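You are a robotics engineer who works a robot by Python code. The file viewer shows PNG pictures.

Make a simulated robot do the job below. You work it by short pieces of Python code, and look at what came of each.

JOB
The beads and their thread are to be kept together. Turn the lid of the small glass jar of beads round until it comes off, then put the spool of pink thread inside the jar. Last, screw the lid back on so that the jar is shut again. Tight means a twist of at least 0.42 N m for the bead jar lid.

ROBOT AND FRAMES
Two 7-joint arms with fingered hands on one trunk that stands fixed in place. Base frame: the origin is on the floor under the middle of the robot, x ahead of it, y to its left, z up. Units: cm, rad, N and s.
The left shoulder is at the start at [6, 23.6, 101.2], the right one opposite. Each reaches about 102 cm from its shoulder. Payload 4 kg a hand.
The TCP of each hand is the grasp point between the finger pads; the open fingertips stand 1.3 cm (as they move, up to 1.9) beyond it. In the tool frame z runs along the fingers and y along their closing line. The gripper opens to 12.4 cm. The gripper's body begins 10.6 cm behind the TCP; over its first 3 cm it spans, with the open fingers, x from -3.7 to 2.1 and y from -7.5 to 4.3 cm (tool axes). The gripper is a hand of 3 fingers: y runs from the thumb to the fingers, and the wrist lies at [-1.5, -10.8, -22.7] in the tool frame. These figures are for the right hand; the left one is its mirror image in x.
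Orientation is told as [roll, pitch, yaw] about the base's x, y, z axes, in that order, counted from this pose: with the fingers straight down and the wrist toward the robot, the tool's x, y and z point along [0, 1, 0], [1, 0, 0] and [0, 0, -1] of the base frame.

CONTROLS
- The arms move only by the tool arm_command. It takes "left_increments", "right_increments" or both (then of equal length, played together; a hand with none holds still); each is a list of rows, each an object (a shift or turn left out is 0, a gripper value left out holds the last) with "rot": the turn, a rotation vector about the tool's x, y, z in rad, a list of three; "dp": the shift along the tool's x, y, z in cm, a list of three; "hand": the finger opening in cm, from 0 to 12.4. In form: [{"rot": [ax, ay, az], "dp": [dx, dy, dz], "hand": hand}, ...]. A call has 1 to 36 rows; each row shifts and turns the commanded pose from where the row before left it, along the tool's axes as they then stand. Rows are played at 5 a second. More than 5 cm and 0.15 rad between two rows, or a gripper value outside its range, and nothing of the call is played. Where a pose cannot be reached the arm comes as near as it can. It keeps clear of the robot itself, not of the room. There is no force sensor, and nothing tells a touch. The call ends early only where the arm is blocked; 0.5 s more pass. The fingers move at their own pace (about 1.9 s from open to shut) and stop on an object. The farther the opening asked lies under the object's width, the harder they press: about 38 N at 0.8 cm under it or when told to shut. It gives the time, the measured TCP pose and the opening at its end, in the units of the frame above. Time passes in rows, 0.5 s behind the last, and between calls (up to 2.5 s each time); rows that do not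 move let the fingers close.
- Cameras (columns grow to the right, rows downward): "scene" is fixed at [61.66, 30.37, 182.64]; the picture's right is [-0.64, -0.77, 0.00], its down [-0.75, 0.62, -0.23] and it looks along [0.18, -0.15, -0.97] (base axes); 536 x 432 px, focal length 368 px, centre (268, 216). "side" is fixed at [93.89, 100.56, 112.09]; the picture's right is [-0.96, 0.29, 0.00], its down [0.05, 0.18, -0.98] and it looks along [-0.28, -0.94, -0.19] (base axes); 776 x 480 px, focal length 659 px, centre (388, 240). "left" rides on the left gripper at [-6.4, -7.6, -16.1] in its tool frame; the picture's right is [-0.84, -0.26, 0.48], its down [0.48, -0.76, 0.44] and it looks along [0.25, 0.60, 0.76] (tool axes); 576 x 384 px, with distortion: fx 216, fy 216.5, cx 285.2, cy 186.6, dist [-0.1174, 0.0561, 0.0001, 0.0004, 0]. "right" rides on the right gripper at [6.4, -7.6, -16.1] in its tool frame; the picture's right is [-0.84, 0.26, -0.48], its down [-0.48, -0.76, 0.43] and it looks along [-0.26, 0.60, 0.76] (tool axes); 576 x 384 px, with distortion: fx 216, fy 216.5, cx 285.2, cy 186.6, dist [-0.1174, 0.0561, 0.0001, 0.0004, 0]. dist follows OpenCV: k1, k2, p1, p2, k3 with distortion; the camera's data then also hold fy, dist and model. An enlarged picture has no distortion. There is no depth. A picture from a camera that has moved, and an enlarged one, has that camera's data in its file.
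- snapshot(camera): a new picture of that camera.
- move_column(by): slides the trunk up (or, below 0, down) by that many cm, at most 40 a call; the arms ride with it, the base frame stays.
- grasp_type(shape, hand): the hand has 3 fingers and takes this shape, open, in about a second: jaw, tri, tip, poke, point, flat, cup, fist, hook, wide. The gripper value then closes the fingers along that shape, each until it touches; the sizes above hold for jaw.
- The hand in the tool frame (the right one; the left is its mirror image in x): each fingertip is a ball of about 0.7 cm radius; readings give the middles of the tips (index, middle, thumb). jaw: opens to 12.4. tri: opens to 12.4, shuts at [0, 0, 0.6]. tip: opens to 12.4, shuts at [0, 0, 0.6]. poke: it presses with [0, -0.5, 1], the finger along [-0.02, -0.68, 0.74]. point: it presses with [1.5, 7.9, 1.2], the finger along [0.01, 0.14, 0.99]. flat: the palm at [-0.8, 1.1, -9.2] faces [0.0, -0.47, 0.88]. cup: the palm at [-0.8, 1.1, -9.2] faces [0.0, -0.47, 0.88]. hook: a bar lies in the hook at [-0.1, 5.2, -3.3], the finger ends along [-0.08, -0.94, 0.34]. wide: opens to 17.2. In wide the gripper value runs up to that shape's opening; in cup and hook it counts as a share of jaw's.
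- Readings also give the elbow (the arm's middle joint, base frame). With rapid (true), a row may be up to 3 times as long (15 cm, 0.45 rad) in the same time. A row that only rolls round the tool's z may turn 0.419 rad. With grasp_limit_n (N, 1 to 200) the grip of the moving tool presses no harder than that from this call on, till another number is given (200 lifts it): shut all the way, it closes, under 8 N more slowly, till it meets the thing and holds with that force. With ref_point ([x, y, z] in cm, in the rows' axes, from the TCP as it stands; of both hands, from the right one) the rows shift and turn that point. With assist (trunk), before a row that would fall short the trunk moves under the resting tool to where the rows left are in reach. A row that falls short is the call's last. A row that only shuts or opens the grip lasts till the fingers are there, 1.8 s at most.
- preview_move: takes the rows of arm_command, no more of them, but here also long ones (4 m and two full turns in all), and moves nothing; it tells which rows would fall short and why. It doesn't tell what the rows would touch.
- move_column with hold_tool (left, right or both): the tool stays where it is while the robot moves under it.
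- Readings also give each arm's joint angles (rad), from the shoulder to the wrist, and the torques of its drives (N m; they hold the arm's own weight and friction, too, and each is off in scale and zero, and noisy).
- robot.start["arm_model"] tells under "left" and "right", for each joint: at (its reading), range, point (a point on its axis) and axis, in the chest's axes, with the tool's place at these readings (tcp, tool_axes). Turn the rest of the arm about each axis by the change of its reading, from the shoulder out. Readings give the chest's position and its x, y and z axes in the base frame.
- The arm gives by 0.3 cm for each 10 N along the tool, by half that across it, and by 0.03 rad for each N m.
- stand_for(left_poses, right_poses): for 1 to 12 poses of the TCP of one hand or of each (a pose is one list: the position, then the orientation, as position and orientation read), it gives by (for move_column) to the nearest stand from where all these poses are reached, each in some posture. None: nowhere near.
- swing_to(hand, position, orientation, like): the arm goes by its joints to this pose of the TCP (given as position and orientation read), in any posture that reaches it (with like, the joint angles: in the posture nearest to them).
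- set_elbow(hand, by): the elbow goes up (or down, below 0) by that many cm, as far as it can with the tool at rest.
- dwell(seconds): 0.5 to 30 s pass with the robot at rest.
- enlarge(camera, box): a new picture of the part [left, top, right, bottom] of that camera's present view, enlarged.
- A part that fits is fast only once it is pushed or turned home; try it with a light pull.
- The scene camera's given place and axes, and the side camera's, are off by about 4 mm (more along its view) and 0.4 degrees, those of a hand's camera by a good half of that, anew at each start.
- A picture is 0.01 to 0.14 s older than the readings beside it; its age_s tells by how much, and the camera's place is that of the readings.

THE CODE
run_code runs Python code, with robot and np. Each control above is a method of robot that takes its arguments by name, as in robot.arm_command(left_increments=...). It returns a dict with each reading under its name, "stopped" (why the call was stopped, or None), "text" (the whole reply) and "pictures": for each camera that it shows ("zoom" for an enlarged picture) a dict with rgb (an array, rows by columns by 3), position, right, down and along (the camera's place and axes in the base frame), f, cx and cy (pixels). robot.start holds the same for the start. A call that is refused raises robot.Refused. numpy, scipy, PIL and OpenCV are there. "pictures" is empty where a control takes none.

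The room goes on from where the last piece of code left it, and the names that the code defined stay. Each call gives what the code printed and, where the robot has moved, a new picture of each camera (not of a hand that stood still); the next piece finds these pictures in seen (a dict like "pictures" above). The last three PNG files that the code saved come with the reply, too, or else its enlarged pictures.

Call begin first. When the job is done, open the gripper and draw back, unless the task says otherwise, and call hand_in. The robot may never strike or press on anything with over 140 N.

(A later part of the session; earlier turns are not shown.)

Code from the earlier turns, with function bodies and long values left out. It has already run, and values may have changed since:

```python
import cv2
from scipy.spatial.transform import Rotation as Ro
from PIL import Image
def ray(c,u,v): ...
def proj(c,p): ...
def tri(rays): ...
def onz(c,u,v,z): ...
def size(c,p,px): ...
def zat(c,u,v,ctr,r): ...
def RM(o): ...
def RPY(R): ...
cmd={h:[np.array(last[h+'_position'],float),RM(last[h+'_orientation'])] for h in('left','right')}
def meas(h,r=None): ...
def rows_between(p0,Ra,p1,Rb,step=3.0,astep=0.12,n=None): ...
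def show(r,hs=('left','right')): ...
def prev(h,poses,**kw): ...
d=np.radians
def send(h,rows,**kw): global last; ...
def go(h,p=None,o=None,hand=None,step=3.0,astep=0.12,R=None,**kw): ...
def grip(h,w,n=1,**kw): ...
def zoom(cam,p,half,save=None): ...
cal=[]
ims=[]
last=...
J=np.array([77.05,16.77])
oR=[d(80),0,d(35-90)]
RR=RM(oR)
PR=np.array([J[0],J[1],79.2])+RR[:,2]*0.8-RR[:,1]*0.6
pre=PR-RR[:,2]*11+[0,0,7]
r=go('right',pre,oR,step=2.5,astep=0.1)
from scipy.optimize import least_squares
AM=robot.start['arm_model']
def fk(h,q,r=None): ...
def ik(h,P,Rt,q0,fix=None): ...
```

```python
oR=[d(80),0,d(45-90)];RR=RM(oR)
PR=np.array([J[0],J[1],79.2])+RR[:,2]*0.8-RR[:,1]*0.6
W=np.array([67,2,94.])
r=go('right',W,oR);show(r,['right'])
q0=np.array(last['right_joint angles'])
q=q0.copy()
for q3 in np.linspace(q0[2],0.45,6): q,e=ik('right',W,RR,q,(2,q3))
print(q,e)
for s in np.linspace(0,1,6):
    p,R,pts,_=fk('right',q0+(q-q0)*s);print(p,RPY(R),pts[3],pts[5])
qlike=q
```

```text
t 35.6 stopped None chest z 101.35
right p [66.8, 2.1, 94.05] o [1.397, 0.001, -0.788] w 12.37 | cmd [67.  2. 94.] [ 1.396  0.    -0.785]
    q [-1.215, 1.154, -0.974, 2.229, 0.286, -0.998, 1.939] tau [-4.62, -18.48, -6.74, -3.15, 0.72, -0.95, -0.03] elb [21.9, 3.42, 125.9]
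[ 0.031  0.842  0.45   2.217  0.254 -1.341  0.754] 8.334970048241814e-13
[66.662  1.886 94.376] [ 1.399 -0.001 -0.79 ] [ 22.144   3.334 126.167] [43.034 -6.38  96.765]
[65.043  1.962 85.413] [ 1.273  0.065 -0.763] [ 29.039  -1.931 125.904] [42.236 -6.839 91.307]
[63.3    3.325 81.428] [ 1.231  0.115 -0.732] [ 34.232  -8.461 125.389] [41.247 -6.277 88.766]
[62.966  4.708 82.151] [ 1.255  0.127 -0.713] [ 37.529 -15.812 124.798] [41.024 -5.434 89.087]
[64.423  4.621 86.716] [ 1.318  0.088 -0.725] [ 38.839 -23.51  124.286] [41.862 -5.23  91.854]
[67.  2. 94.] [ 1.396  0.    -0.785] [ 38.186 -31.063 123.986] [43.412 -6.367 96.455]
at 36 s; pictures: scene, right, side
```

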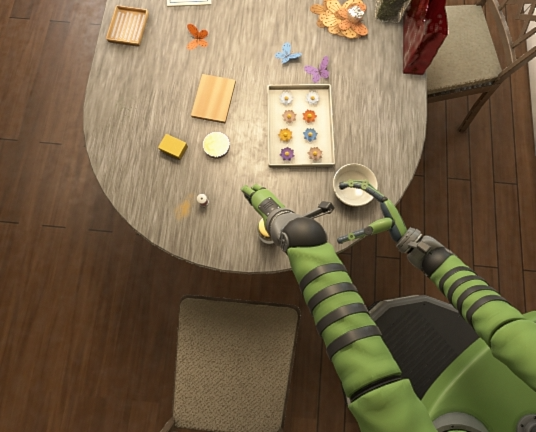

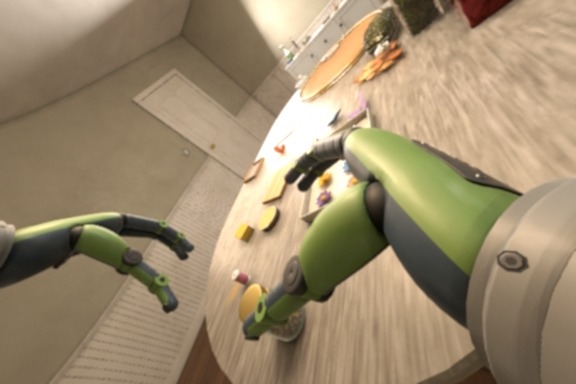

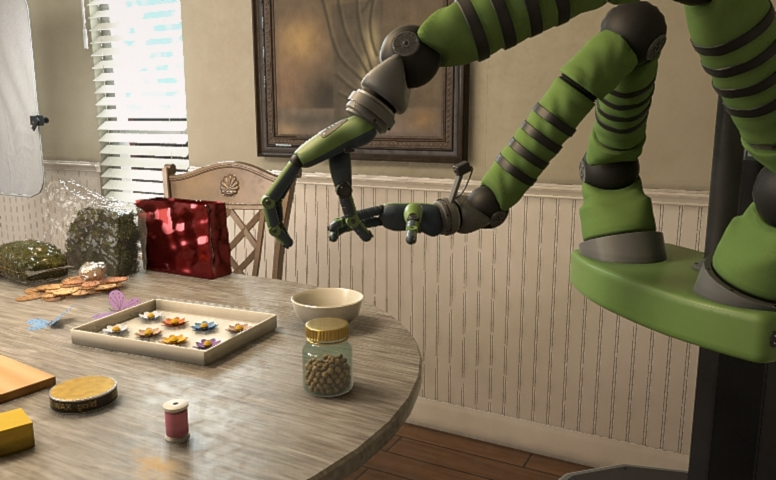

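```python
def reelbow(h,q3t,n):
    global last
    P,Rt=cmd[h];q=np.array(last[h+'_joint angles'])
    for q3 in np.linspace(q[2],q3t,n+1)[1:]:
        q,e=ik(h,P,Rt,q,(2,q3))
        assert e<0.1
        r=robot.swing_to(hand=h,position=[float(x) for x in P],orientation=[float(x) for x in RPY(Rt)],like=[float(x) for x in q]);last=r
        print(r['stopped'],r[h+'_position'],r[h+'_joint angles'],r[h+'_elbow'])
        if r['stopped']: break
reelbow('right',0.45,4)
show(last)
```

```text
None [66.95, 1.95, 94.05] [-0.908, 0.888, -0.604, 2.224, 0.326, -1.107, 1.51] [28.0, -8.4, 130.8]
None [67.08, 2.02, 93.94] [-0.583, 0.784, -0.237, 2.222, 0.316, -1.199, 1.229] [32.15, -17.15, 130.62]
None [67.1, 1.98, 94.03] [-0.276, 0.77, 0.11, 2.224, 0.302, -1.269, 0.993] [35.06, -24.23, 128.5]
None [67.1, 1.92, 94.06] [0.026, 0.831, 0.447, 2.224, 0.26, -1.337, 0.759] [37.68, -31.07, 124.29]
t 41.9 stopped None chest z 101.11
left p [76.96, 16.89, 97.17] o [-0.001, -0.003, 0.0] w 8.89 | cmd [77.1 16.9 97. ] [0. 0. 0.]
    q [-0.216, 0.62, -0.045, 1.447, -0.719, 0.569, 0.586] tau [-7.47, -20.57, 3.3, -9.02, -0.11, -0.59, 0.14] elb [31.76, 28.85, 131.29]
right p [67.1, 1.92, 94.06] o [1.398, 0.002, -0.786] w 12.37 | cmd [67.  2. 94.] [ 1.396  0.    -0.785]
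    q [0.026, 0.831, 0.447, 2.224, 0.26, -1.337, 0.759] tau [-6.6, -19.82, 8.26, -3.29, -0.9, -0.82, 0.08] elb [37.68, -31.07, 124.29]
at 42 s; pictures: scene, side
```

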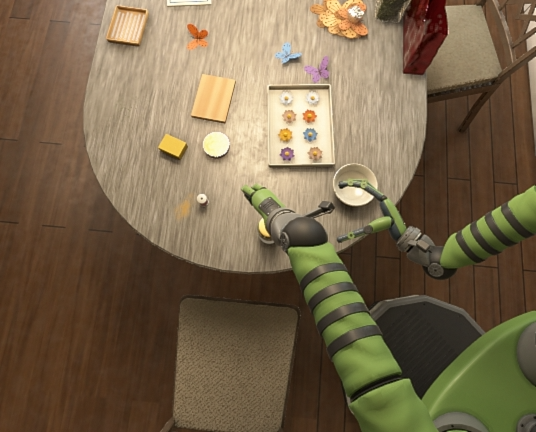

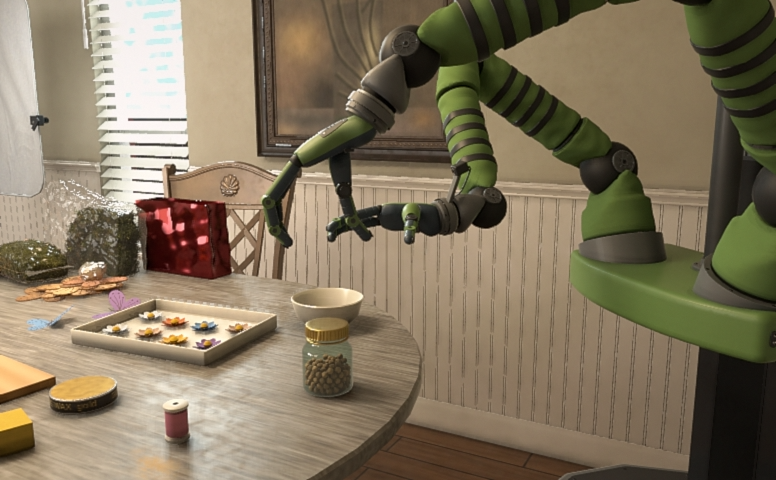

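```python
r=go('right',PR-RR[:,2]*7+[0,0,6],oR,step=2.5)
r=go('right',PR-RR[:,2]*4+[0,0,0.5],oR,step=1.5)
r=go('right',PR,oR,step=1.0);show(r)
za=zoom('left',[J[0],J[1],80],70);zb=zoom('side',[J[0],J[1],81],70)
```

```text
t 46.4 stopped None chest z 101.19
left p [76.84, 16.93, 97.05] o [-0.003, -0.003, 0.0] w 8.89 | cmd [77.1 16.9 97. ] [0. 0. 0.]
    q [-0.216, 0.62, -0.045, 1.447, -0.721, 0.569, 0.586] tau [-7.54, -20.77, 3.27, -8.96, -0.09, -0.61, 0.11] elb [31.76, 28.85, 131.29]
right p [77.12, 17.77, 79.19] o [1.398, 0.002, -0.786] w 12.37 | cmd [77.183 17.751 79.061] [ 1.396  0.    -0.785]
    q [-0.185, 1.395, 0.379, 1.536, 0.237, -1.253, 0.695] tau [-8.56, -25.98, 9.23, -3.74, -0.76, -0.65, -0.01] elb [44.69, -16.28, 107.49]
at 46 s; pictures: scene, right, side, 057_zoom.png, 058_zoom.png
```

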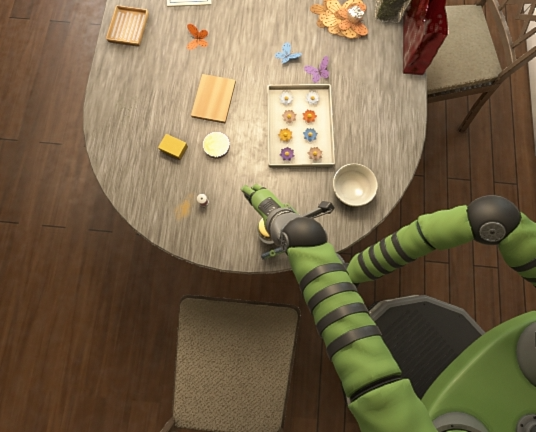

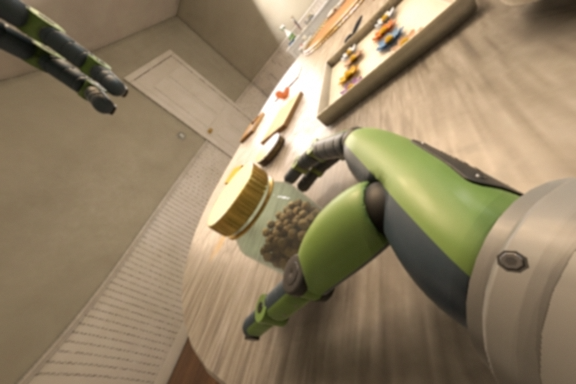

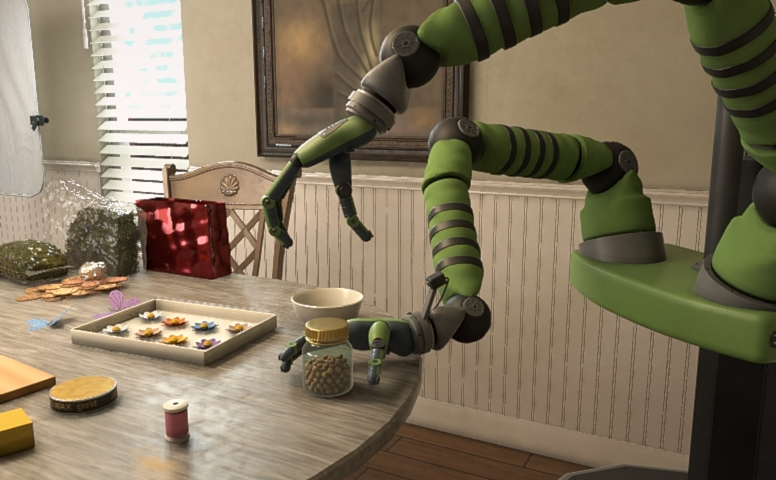

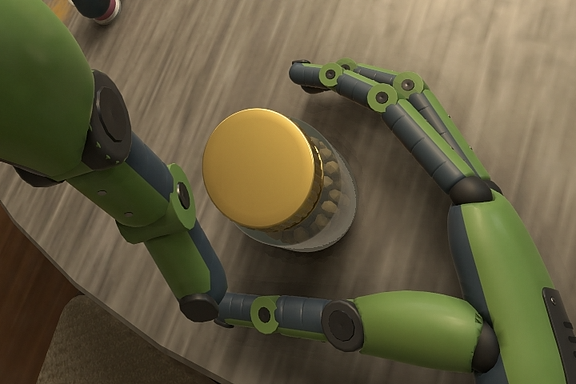

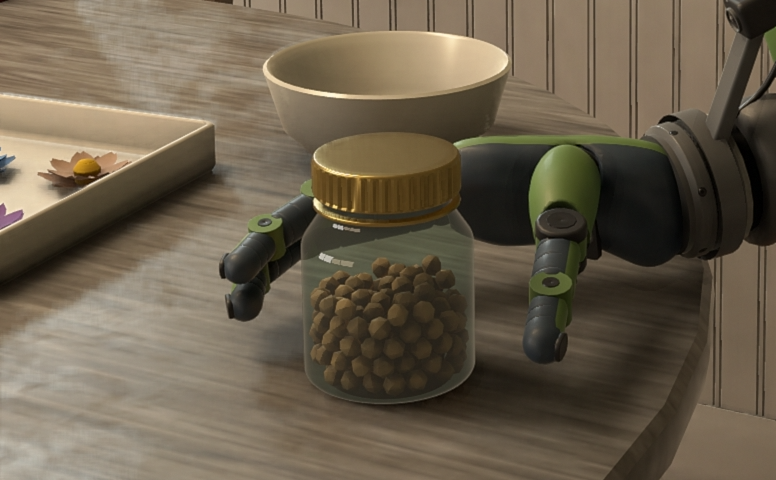

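```python
PR=PR+[0,0,-0.2]
go('right',PR,oR)
r=grip('right',9.0,2);print(r['right_fingertips'],r['right_gripper_width'])
za=zoom('left',[J[0],J[1],80],55);zb=zoom('side',[J[0],J[1],81],60)
def draw_circle(c,ctr,rad,img=None,col=(255,0,0)):
    img=c['rgb'].copy() if img is None else img
    t=np.linspace(0,2*np.pi,60)
    P=np.array(ctr)+rad*np.c_[np.cos(t),np.sin(t),0*t]
    uv=proj(c,P)
    cv2.polylines(img,[np.round(uv*16).astype(np.int32)],True,col,1,cv2.LINE_AA,4)
    return img
im=draw_circle(za,[J[0],J[1],79.2],3.38);im=draw_circle(za,[J[0],J[1],84.8],2.87,im,(0,0,255))
Image.fromarray(im).save('a.png');Image.fromarray(zb['rgb']).save('b.png')
```

```text
[[0.72, 5.25, 0.44], [-0.88, 5.21, 0.65], [0.01, -5.44, 0.41]] 9.1
at 49 s; pictures: scene, right, side, a.png, b.png
```

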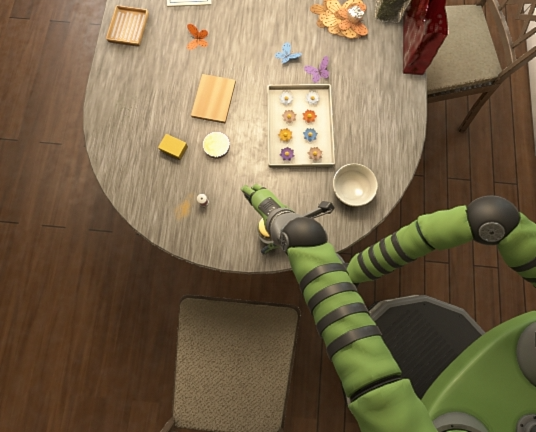

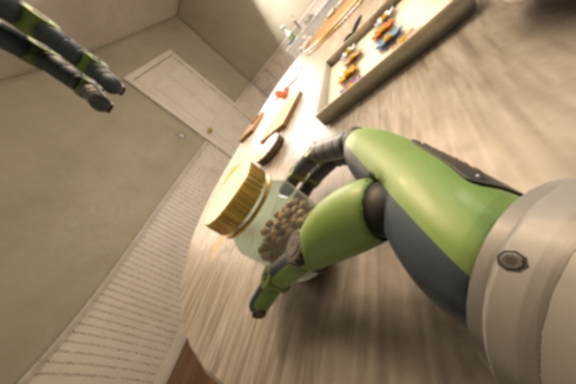

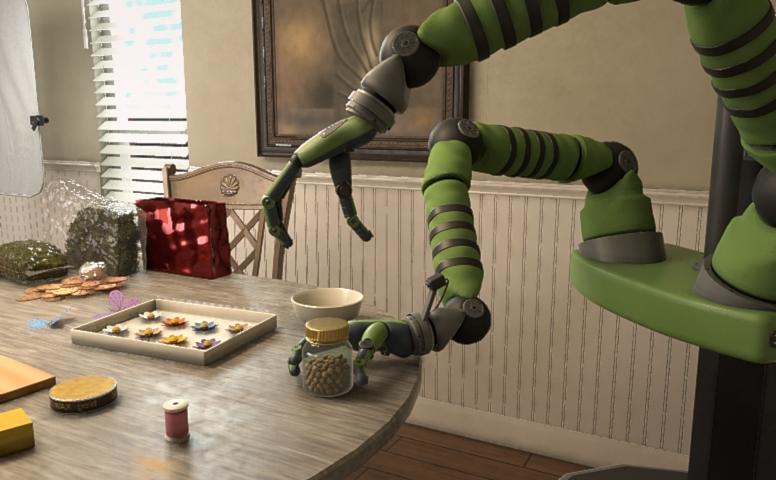

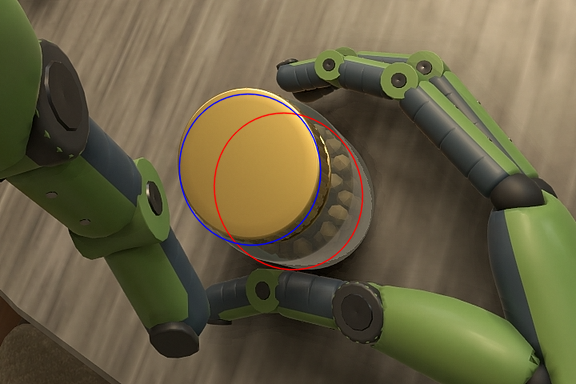

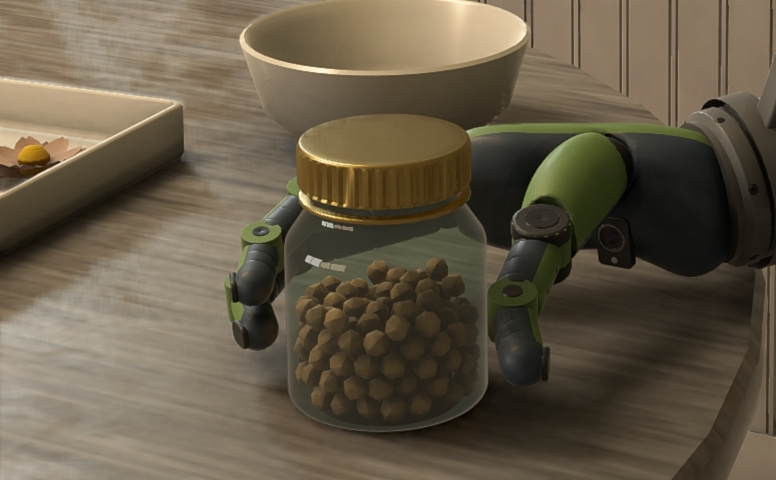

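```python
r=grip('right',0.0,4,grasp_limit_n=7);print(r['right_fingertips'],r['right_gripper_width'])
r=grip('right',0.0,4,grasp_limit_n=20);print(r['right_fingertips'],r['right_gripper_width'])
r=grip('right',0.0,4,grasp_limit_n=38);print(r['right_fingertips'],r['right_gripper_width'])
show(r)
za=zoom('left',[J[0],J[1],80],55);zb=zoom('side',[J[0],J[1],81],60)
im=draw_circle(za,[J[0],J[1],79.2],3.38);im=draw_circle(za,[J[0],J[1],84.8],2.87,im,(0,0,255))
Image.fromarray(im).save('a.png');Image.fromarray(zb['rgb']).save('b.png')
```

```text
[[0.74, 4.11, 0.48], [-0.91, 4.29, 0.54], [0.01, -4.89, 0.49]] 8.0
[[0.74, 4.11, 0.48], [-0.91, 4.29, 0.54], [0.05, -4.68, 0.62]] 8.05
[[0.74, 4.11, 0.48], [-0.91, 4.29, 0.54], [-0.08, -4.39, 0.72]] 8.05
t 51.8 stopped None chest z 101.19
left p [76.84, 16.93, 97.05] o [-0.003, -0.003, 0.0] w 8.89 | cmd [77.1 16.9 97. ] [0. 0. 0.]
    q [-0.216, 0.62, -0.045, 1.447, -0.719, 0.569, 0.586] tau [-7.62, -20.52, 3.33, -8.81, -0.13, -0.59, 0.08] elb [31.76, 28.85, 131.29]
right p [77.04, 17.8, 78.81] o [1.396, 0.004, -0.786] w 8.05 | cmd [77.183 17.751 78.861] [ 1.396  0.    -0.785]
    q [-0.183, 1.398, 0.377, 1.532, 0.237, -1.253, 0.696] tau [-7.72, -26.33, 8.67, -3.35, -0.64, -0.72, -0.04] elb [44.83, -16.41, 107.11]
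at 52 s; pictures: scene, right, side, a.png, b.png
```

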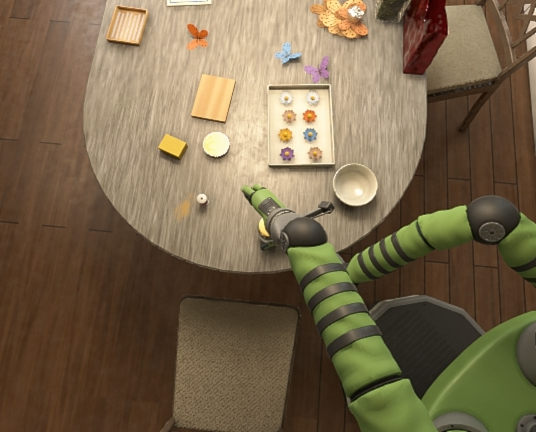

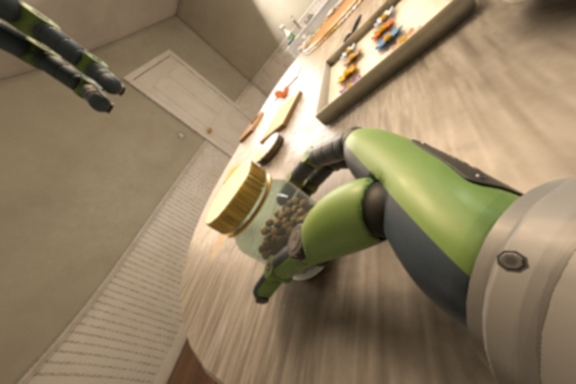

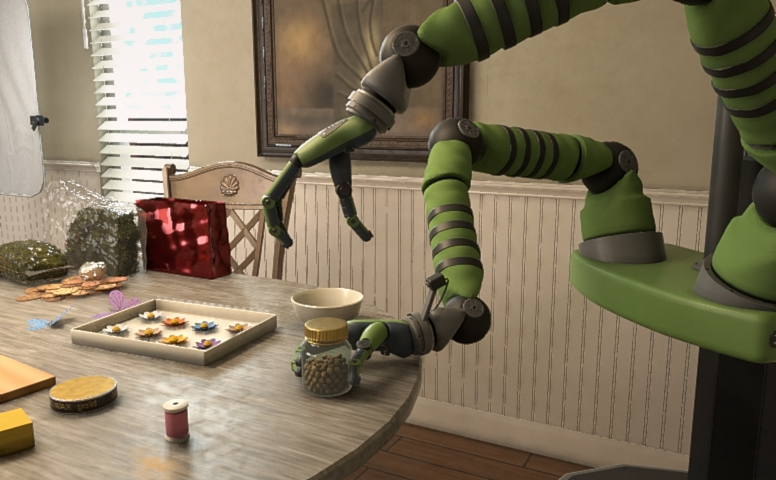

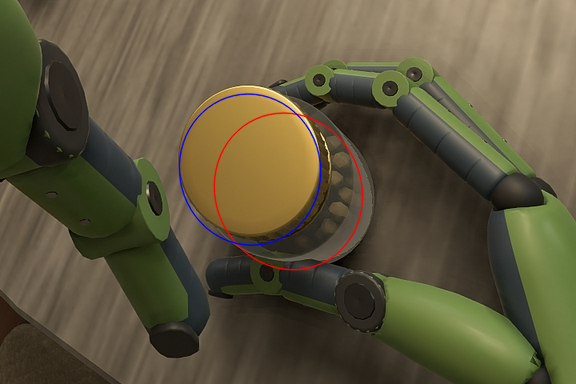

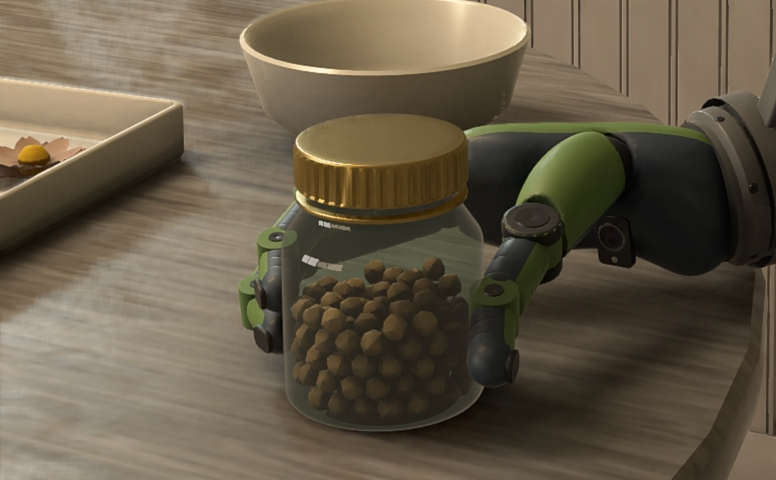

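```python
LB=np.array([0.10,0.0,0])  # left camera bias in the tool frame
def lidfit(c,ctr,rad=2.87,zt=84.8):
    # silhouette of the top face on the far side from the camera, by strongest colour edge along radial lines
    img=cv2.GaussianBlur(c['rgb'].astype(np.float32),(0,0),0.8)
    ctr=np.array(ctr[:2],float)
    from scipy.ndimage import map_coordinates
    for it in range(2):
        aw=ctr-c['position'][:2];a0=np.arctan2(aw[1],aw[0]);E=[]
        for a in a0+np.radians(np.arange(-80,81,4)):
            u=np.array([np.cos(a),np.sin(a)]);rs=np.arange(rad-0.45,rad+0.45,0.01)
            uv=proj(c,np.c_[ctr+rs[:,None]*u,np.full(len(rs),zt)])
            col=np.array([map_coordinates(img[...,k],[uv[:,1]-0.5,uv[:,0]-0.5],order=1) for k in range(3)])
            s=(col[0]-col[2])/(col[0]+col[2]+1)
            g=-np.gradient(s);E.append(ctr+rs[np.argmax(g)]*u)
        E=np.array(E)
        s=least_squares(lambda x:np.linalg.norm(E-x,axis=1)-rad,ctr,loss='cauchy',f_scale=0.03);ctr=s.x
    return ctr,np.median(np.abs(s.fun))
for (p,R),c in cal:
    q,e=lidfit(c,J);print(q,e,R.T@(np.r_[q,84.8]-p))
LC=np.array([77.27,16.72])
r=go('left',[LC[0],LC[1],92],[0,0,d(-80)],hand=9.0)
r=go('left',[LC[0],LC[1],88],[0,0,d(-80)],step=1.5);show(r)
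za=zoom('left',[J[0],J[1],84.8],55);zb=zoom('side',[J[0],J[1],84],60)
q,e=lidfit(za,J);p,R=meas('left');print(q,e,R.T@(np.r_[q,84.8]-p))
Image.fromarray(draw_circle(za,[q[0],q[1],84.8],2.87)).save('a.png');Image.fromarray(zb['rgb']).save('b.png')
```

```text
[77.145 17.039] 0.00996010541048964 [0.284 0.236 5.409]
[77.419 16.567] 0.006593309507641809 [0.301 0.394 5.384]
[76.887 16.991] 0.007218787035939922 [0.184 0.196 5.41 ]
t 56.5 stopped None chest z 101.1
left p [77.18, 16.61, 88.27] o [-0.002, 0.0, -1.398] w 8.89 | cmd [77.27 16.72 88.  ] [ 0.     0.    -1.396]
    q [0.339, 1.058, 0.784, 0.997, -0.426, 1.134, -1.189] tau [-8.49, -26.07, 7.88, -4.81, 0.61, -0.19, 0.06] elb [40.84, 38.32, 113.98]
right p [77.04, 17.8, 78.81] o [1.396, 0.0, -0.786] w 8.02 | cmd [77.183 17.751 78.861] [ 1.396  0.    -0.785]
    q [-0.185, 1.396, 0.377, 1.536, 0.237, -1.255, 0.695] tau [-8.41, -25.42, 9.1, -3.02, -0.75, -0.44, 0.03] elb [44.71, -16.58, 107.4]
[77.456 16.482] 0.023970246141397755 [0.257 0.173 3.469]
at 56 s; pictures: scene, left, side, a.png, b.png
```

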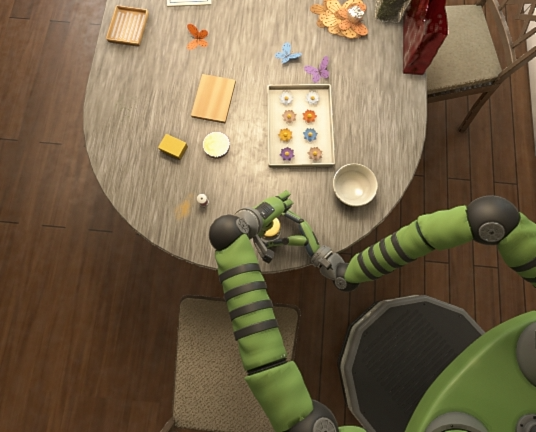

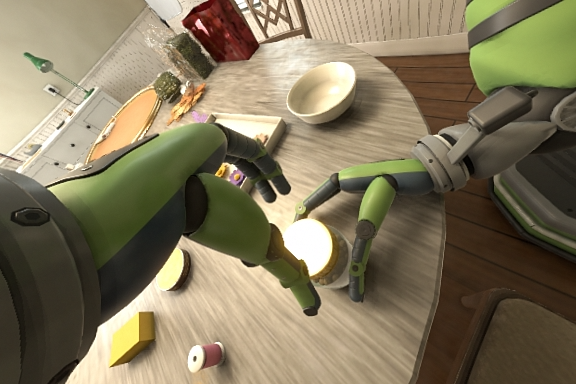

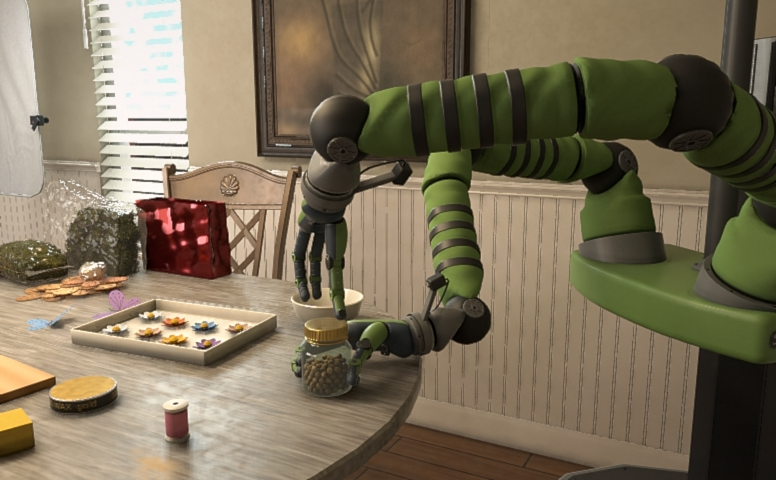

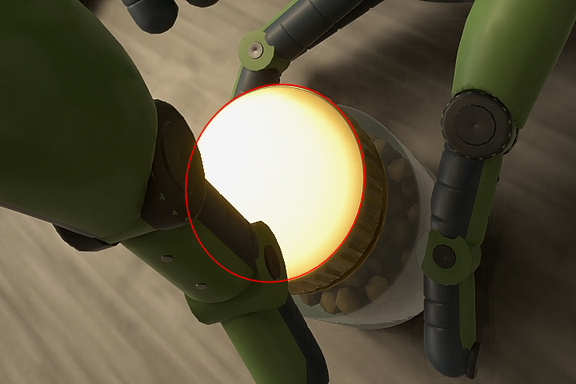

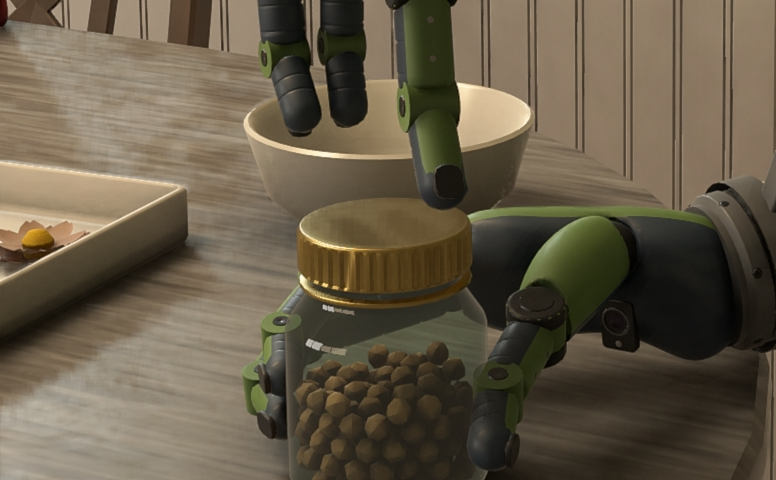

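```python
OFF=0.3
def lidpose(yaw,z,off=None,c=None):
    off=OFF if off is None else off;c=LC if c is None else c
    R=RM([0,0,d(yaw)]);return np.array([c[0],c[1],z])-R[:,1]*off,R
p,R=lidpose(-80,84.25)
r=go('left',p,R=R,step=1.0);show(r,['left'])
r=grip('left',0.0,3,grasp_limit_n=7);print(r['left_fingertips'],r['left_gripper_width'])
r=grip('left',0.0,3,grasp_limit_n=25);print(r['left_fingertips'],r['left_gripper_width'])
show(r)
za=zoom('left',[J[0],J[1],84.8],55);zb=zoom('side',[J[0],J[1],84],50);zc=zoom('right',[J[0],J[1],84],50)
```

```text
t 57.7 stopped None chest z 101.1
left p [77.14, 16.82, 84.39] o [-0.002, 0.0, -1.398] w 8.89 | cmd [77.218 17.015 84.25 ] [ 0.     0.    -1.396]
    q [0.365, 1.091, 0.768, 1.031, -0.433, 1.079, -1.215] tau [-8.51, -26.98, 8.25, -4.73, 0.68, -0.2, 0.11] elb [41.0, 38.78, 112.32]
[[-0.76, 3.3, 0.53], [0.94, 3.41, 0.57], [-0.01, -4.34, 0.61]] 6.17
[[-0.76, 3.3, 0.53], [0.94, 3.41, 0.57], [0.07, -4.0, 0.7]] 5.9
t 60.7 stopped None chest z 101.1
left p [77.07, 16.76, 84.55] o [-0.002, 0.002, -1.398] w 5.9 | cmd [77.218 17.015 84.25 ] [ 0.     0.    -1.396]
    q [0.363, 1.089, 0.768, 1.03, -0.433, 1.08, -1.213] tau [-8.22, -24.48, 7.09, -4.47, 0.39, -0.33, 0.03] elb [40.92, 38.77, 112.37]
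right p [77.04, 17.82, 78.8] o [1.396, 0.002, -0.786] w 8.01 | cmd [77.183 17.751 78.861] [ 1.396  0.    -0.785]
    q [-0.185, 1.396, 0.377, 1.534, 0.237, -1.253, 0.695] tau [-8.01, -25.87, 8.97, -3.56, -0.59, -0.73, 0.02] elb [44.9, -16.49, 106.91]
at 61 s; pictures: scene, left, side, 083_zoom.png, 084_zoom.png, 086_zoom.png
```

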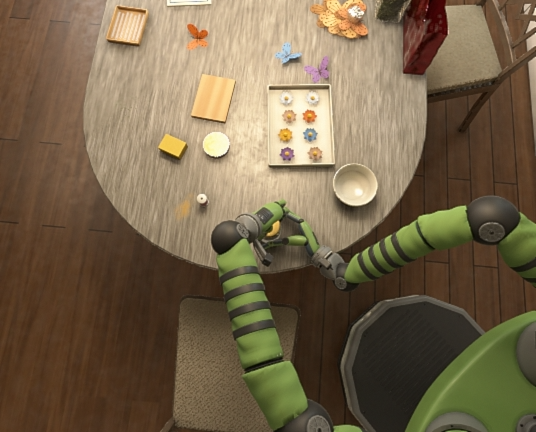

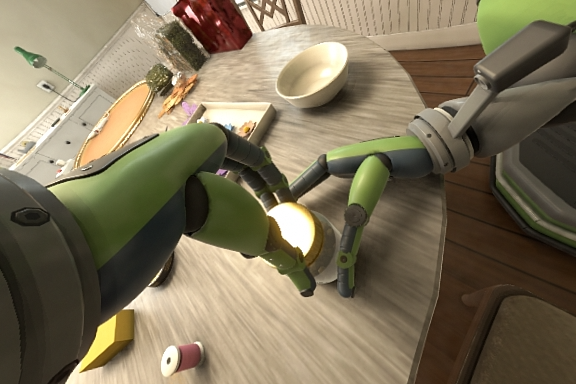

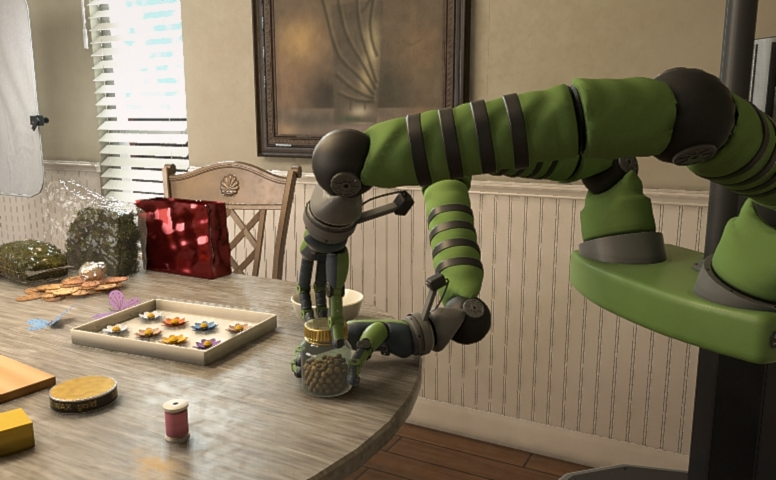

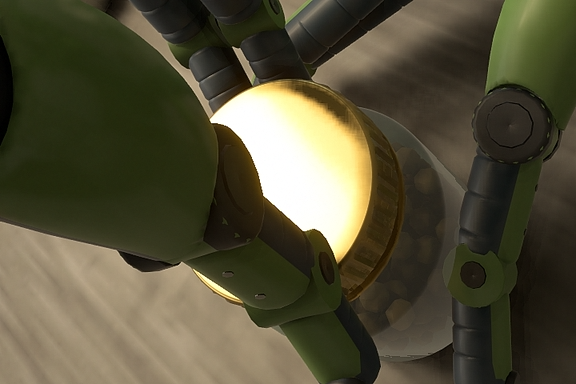

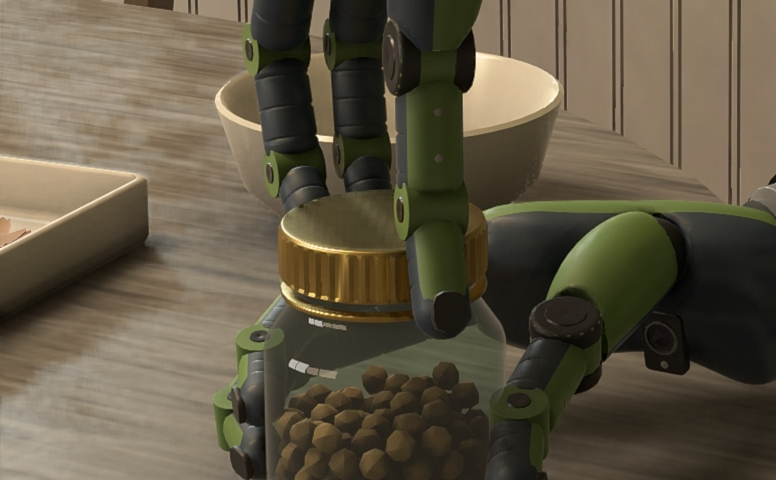

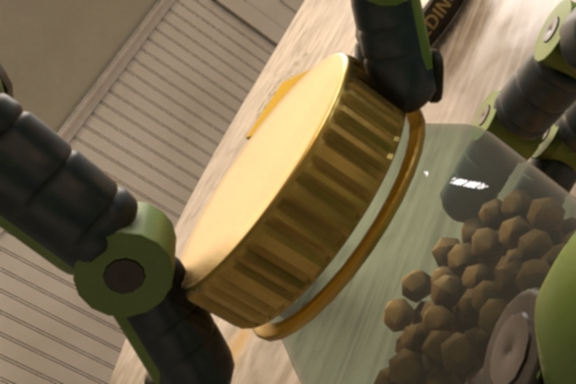

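```python
def twist(y0,y1,z0,z1,deg=6.0,**kw):
    n=max(1,int(np.ceil(abs(y1-y0)/deg)));rows=[];p0,Ra=cmd['left']
    for s in np.linspace(0,1,n+1)[1:]:
        p1,Rb=lidpose(y0+(y1-y0)*s,z0+(z1-z0)*s)
        rows+=rows_between(p0,Ra,p1,Rb,n=1);p0,Ra=p1,Rb
    return send('left',rows,**kw)
def err(h):
    p,R=meas(h);return p-cmd[h][0],Ro.from_matrix(R@cmd[h][1].T).as_rotvec()
def rep(tag=''):
    print(tag,'t',last['t'],'L',*err('left'),last['left_gripper_width'],'tau',last['left_joint torques'][4:],'| R',*err('right'),last['right_gripper_width'],'tau',last['right_joint torques'][4:])
r=grip('left',0.0,3,grasp_limit_n=38);print(r['left_fingertips']);rep()
ya=-80
for y in (-77,-74,-70,-62,-50):
    r=twist(ya,y,84.25,84.25,deg=2);ya=y;rep(y)
print(r['left_fingertips'])
za=zoom('left',[J[0],J[1],84.8],55);zb=zoom('side',[J[0],J[1],84],50);zc=zoom('right',[J[0],J[1],84],50)
```

```text
[[-0.88, 3.32, 0.49], [0.94, 3.41, 0.57], [0.12, -3.76, 0.85]]
 t 61.4 L [-0.168 -0.215  0.34 ] [ 0.002  0.001 -0.003] 5.79 tau [0.43, -0.49, -0.02] | R [-0.143  0.069 -0.061] [ 0.001  0.002 -0.001] 8.02 tau [-0.69, -0.66, 0.05]
-77 t 62.3 L [-0.143 -0.102  0.29 ] [ 0.003 -0.003 -0.005] 5.74 tau [0.69, -0.7, 0.14] | R [-0.143  0.049 -0.061] [ 0.001 -0.001  0.003] 8.02 tau [-0.87, -0.52, 0.07]
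-74 t 63.0 L [-0.117 -0.118  0.31 ] [ 0.006  0.002 -0.012] 5.73 tau [0.46, -0.75, 0.31] | R [-0.143  0.079 -0.051] [0.001 0.001 0.009] 8.03 tau [-0.74, -0.59, 0.07]
-70 t 64.0 L [-0.337 -0.132  0.41 ] [ 0.006  0.001 -0.013] 5.64 tau [0.28, -1.21, 0.19] | R [ 0.007 -0.061 -0.001] [0.002 0.001 0.014] 8.03 tau [-0.11, -0.82, 0.02]
-62 t 65.1 L [-0.309 -0.235  0.37 ] [ 0.005  0.004 -0.025] 5.61 tau [-0.25, -1.86, 0.25] | R [ 0.027 -0.041  0.019] [ 0.001 -0.001  0.018] 8.03 tau [-0.05, -0.64, 0.07]
-50 t 66.8 L [-0.357 -1.07   0.74 ] [-0.017 -0.008 -0.019] 1.21 tau [-2.64, -0.86, -0.6] | R [0.277 0.579 0.489] [-0.002  0.002  0.013] 8.15 tau [2.26, -1.22, -0.02]
[[-0.56, 0.27, 0.01], [0.79, 1.83, 0.51], [-0.64, -0.8, 0.87]]
at 67 s; pictures: scene, right, left, side, 095_zoom.png, 096_zoom.png, 098_zoom.png
```

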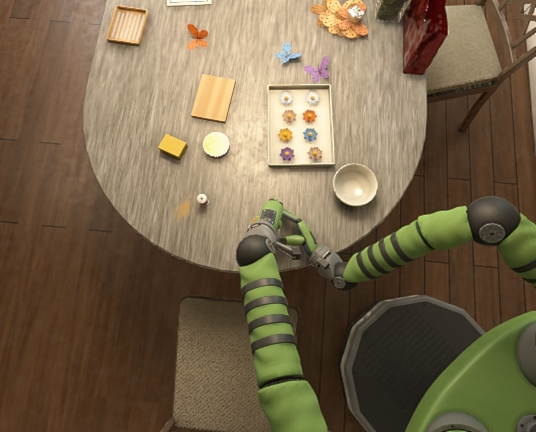

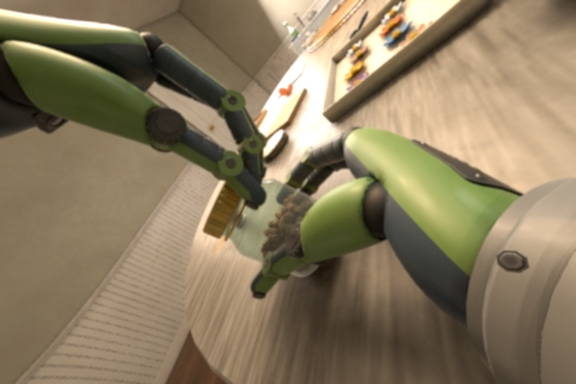

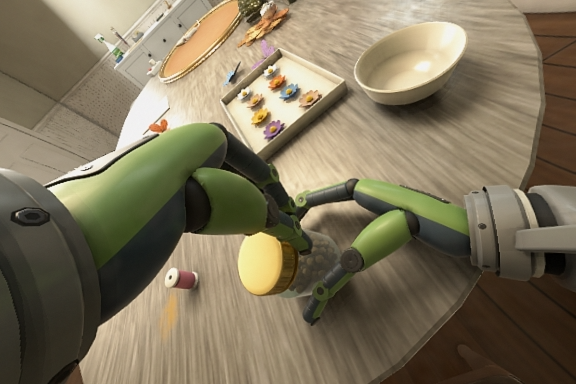

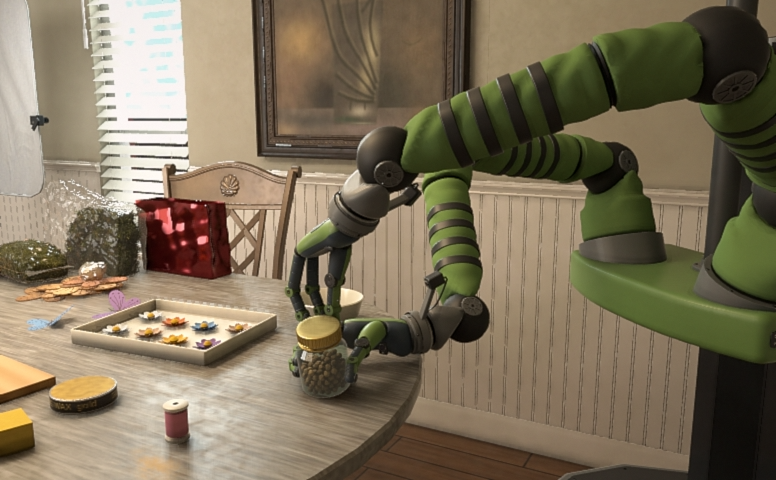

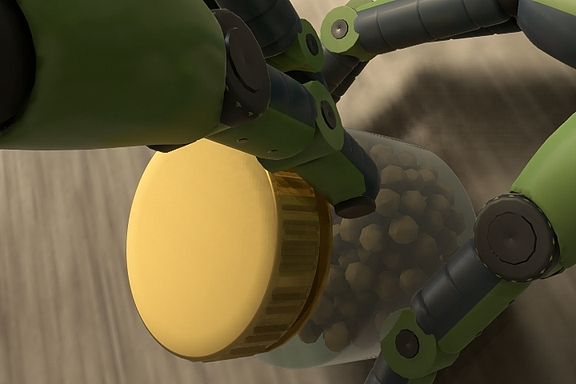

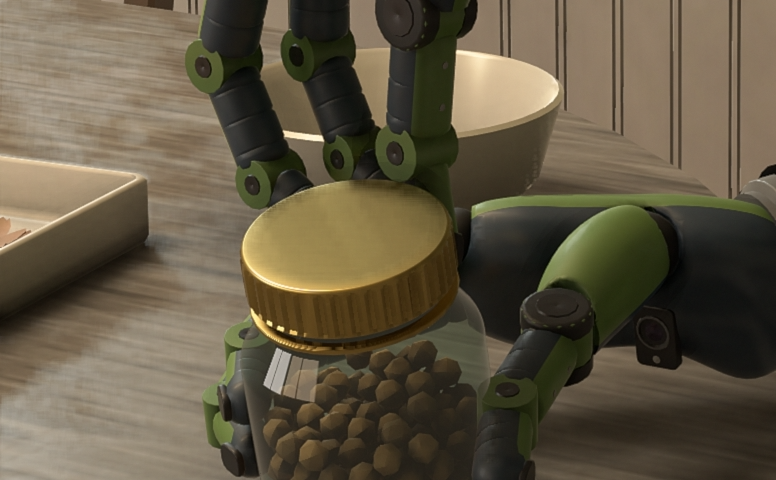

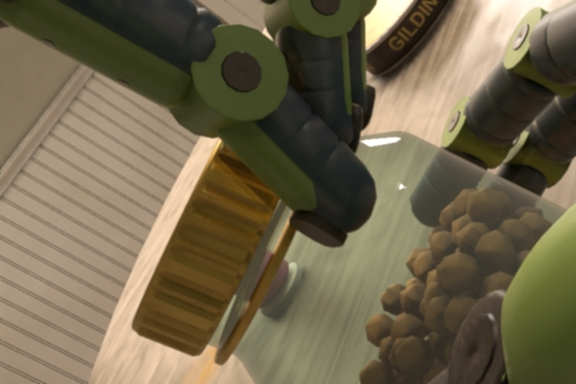

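```python
p,R=cmd['left']
r=go('left',p-R[:,0]*1.0+[0,0,1.0],step=0.4,grasp_limit_n=5);rep()
r=go('left',p-R[:,0]*1.5+[0,0,4.0],step=0.8);rep()
r=go('left',[LC[0],LC[1],94],[0,0,0],hand=9.0);rep()
print(r['right_fingertips'])
za=zoom('left',[J[0],J[1],82],55);zb=zoom('side',[J[0],J[1],81],60);zc=zoom('right',[J[0],J[1],82],70)
```

```text
t 68.5 L [-0.331 -0.497  0.09 ] [-0.01   0.001 -0.004] 1.4 tau [-0.87, -0.52, -0.22] | R [0.027 0.599 0.389] [-0.004 -0.003  0.003] 8.09 tau [2.57, -0.85, 0.0]
 t 69.9 L [-0.228 -0.176  0.16 ] [-0.004 -0.     0.002] 0.45 tau [0.35, -0.38, 0.16] | R [-0.123 -0.101  0.239] [ 0.002 -0.003  0.001] 8.19 tau [0.01, -0.1, -0.19]
 t 72.1 L [-0.12 -0.18  0.11] [-0.004 -0.004 -0.002] 9.05 tau [-0.16, -0.59, 0.12] | R [-0.123 -0.121  0.229] [ 0.005 -0.001 -0.002] 8.19 tau [0.13, -0.11, -0.23]
[[0.91, 4.26, 0.62], [-0.91, 4.36, 0.51], [0.1, -4.05, 0.79]]
at 72 s; pictures: scene, right, left, side, 104_zoom.png, 105_zoom.png, 107_zoom.png
```

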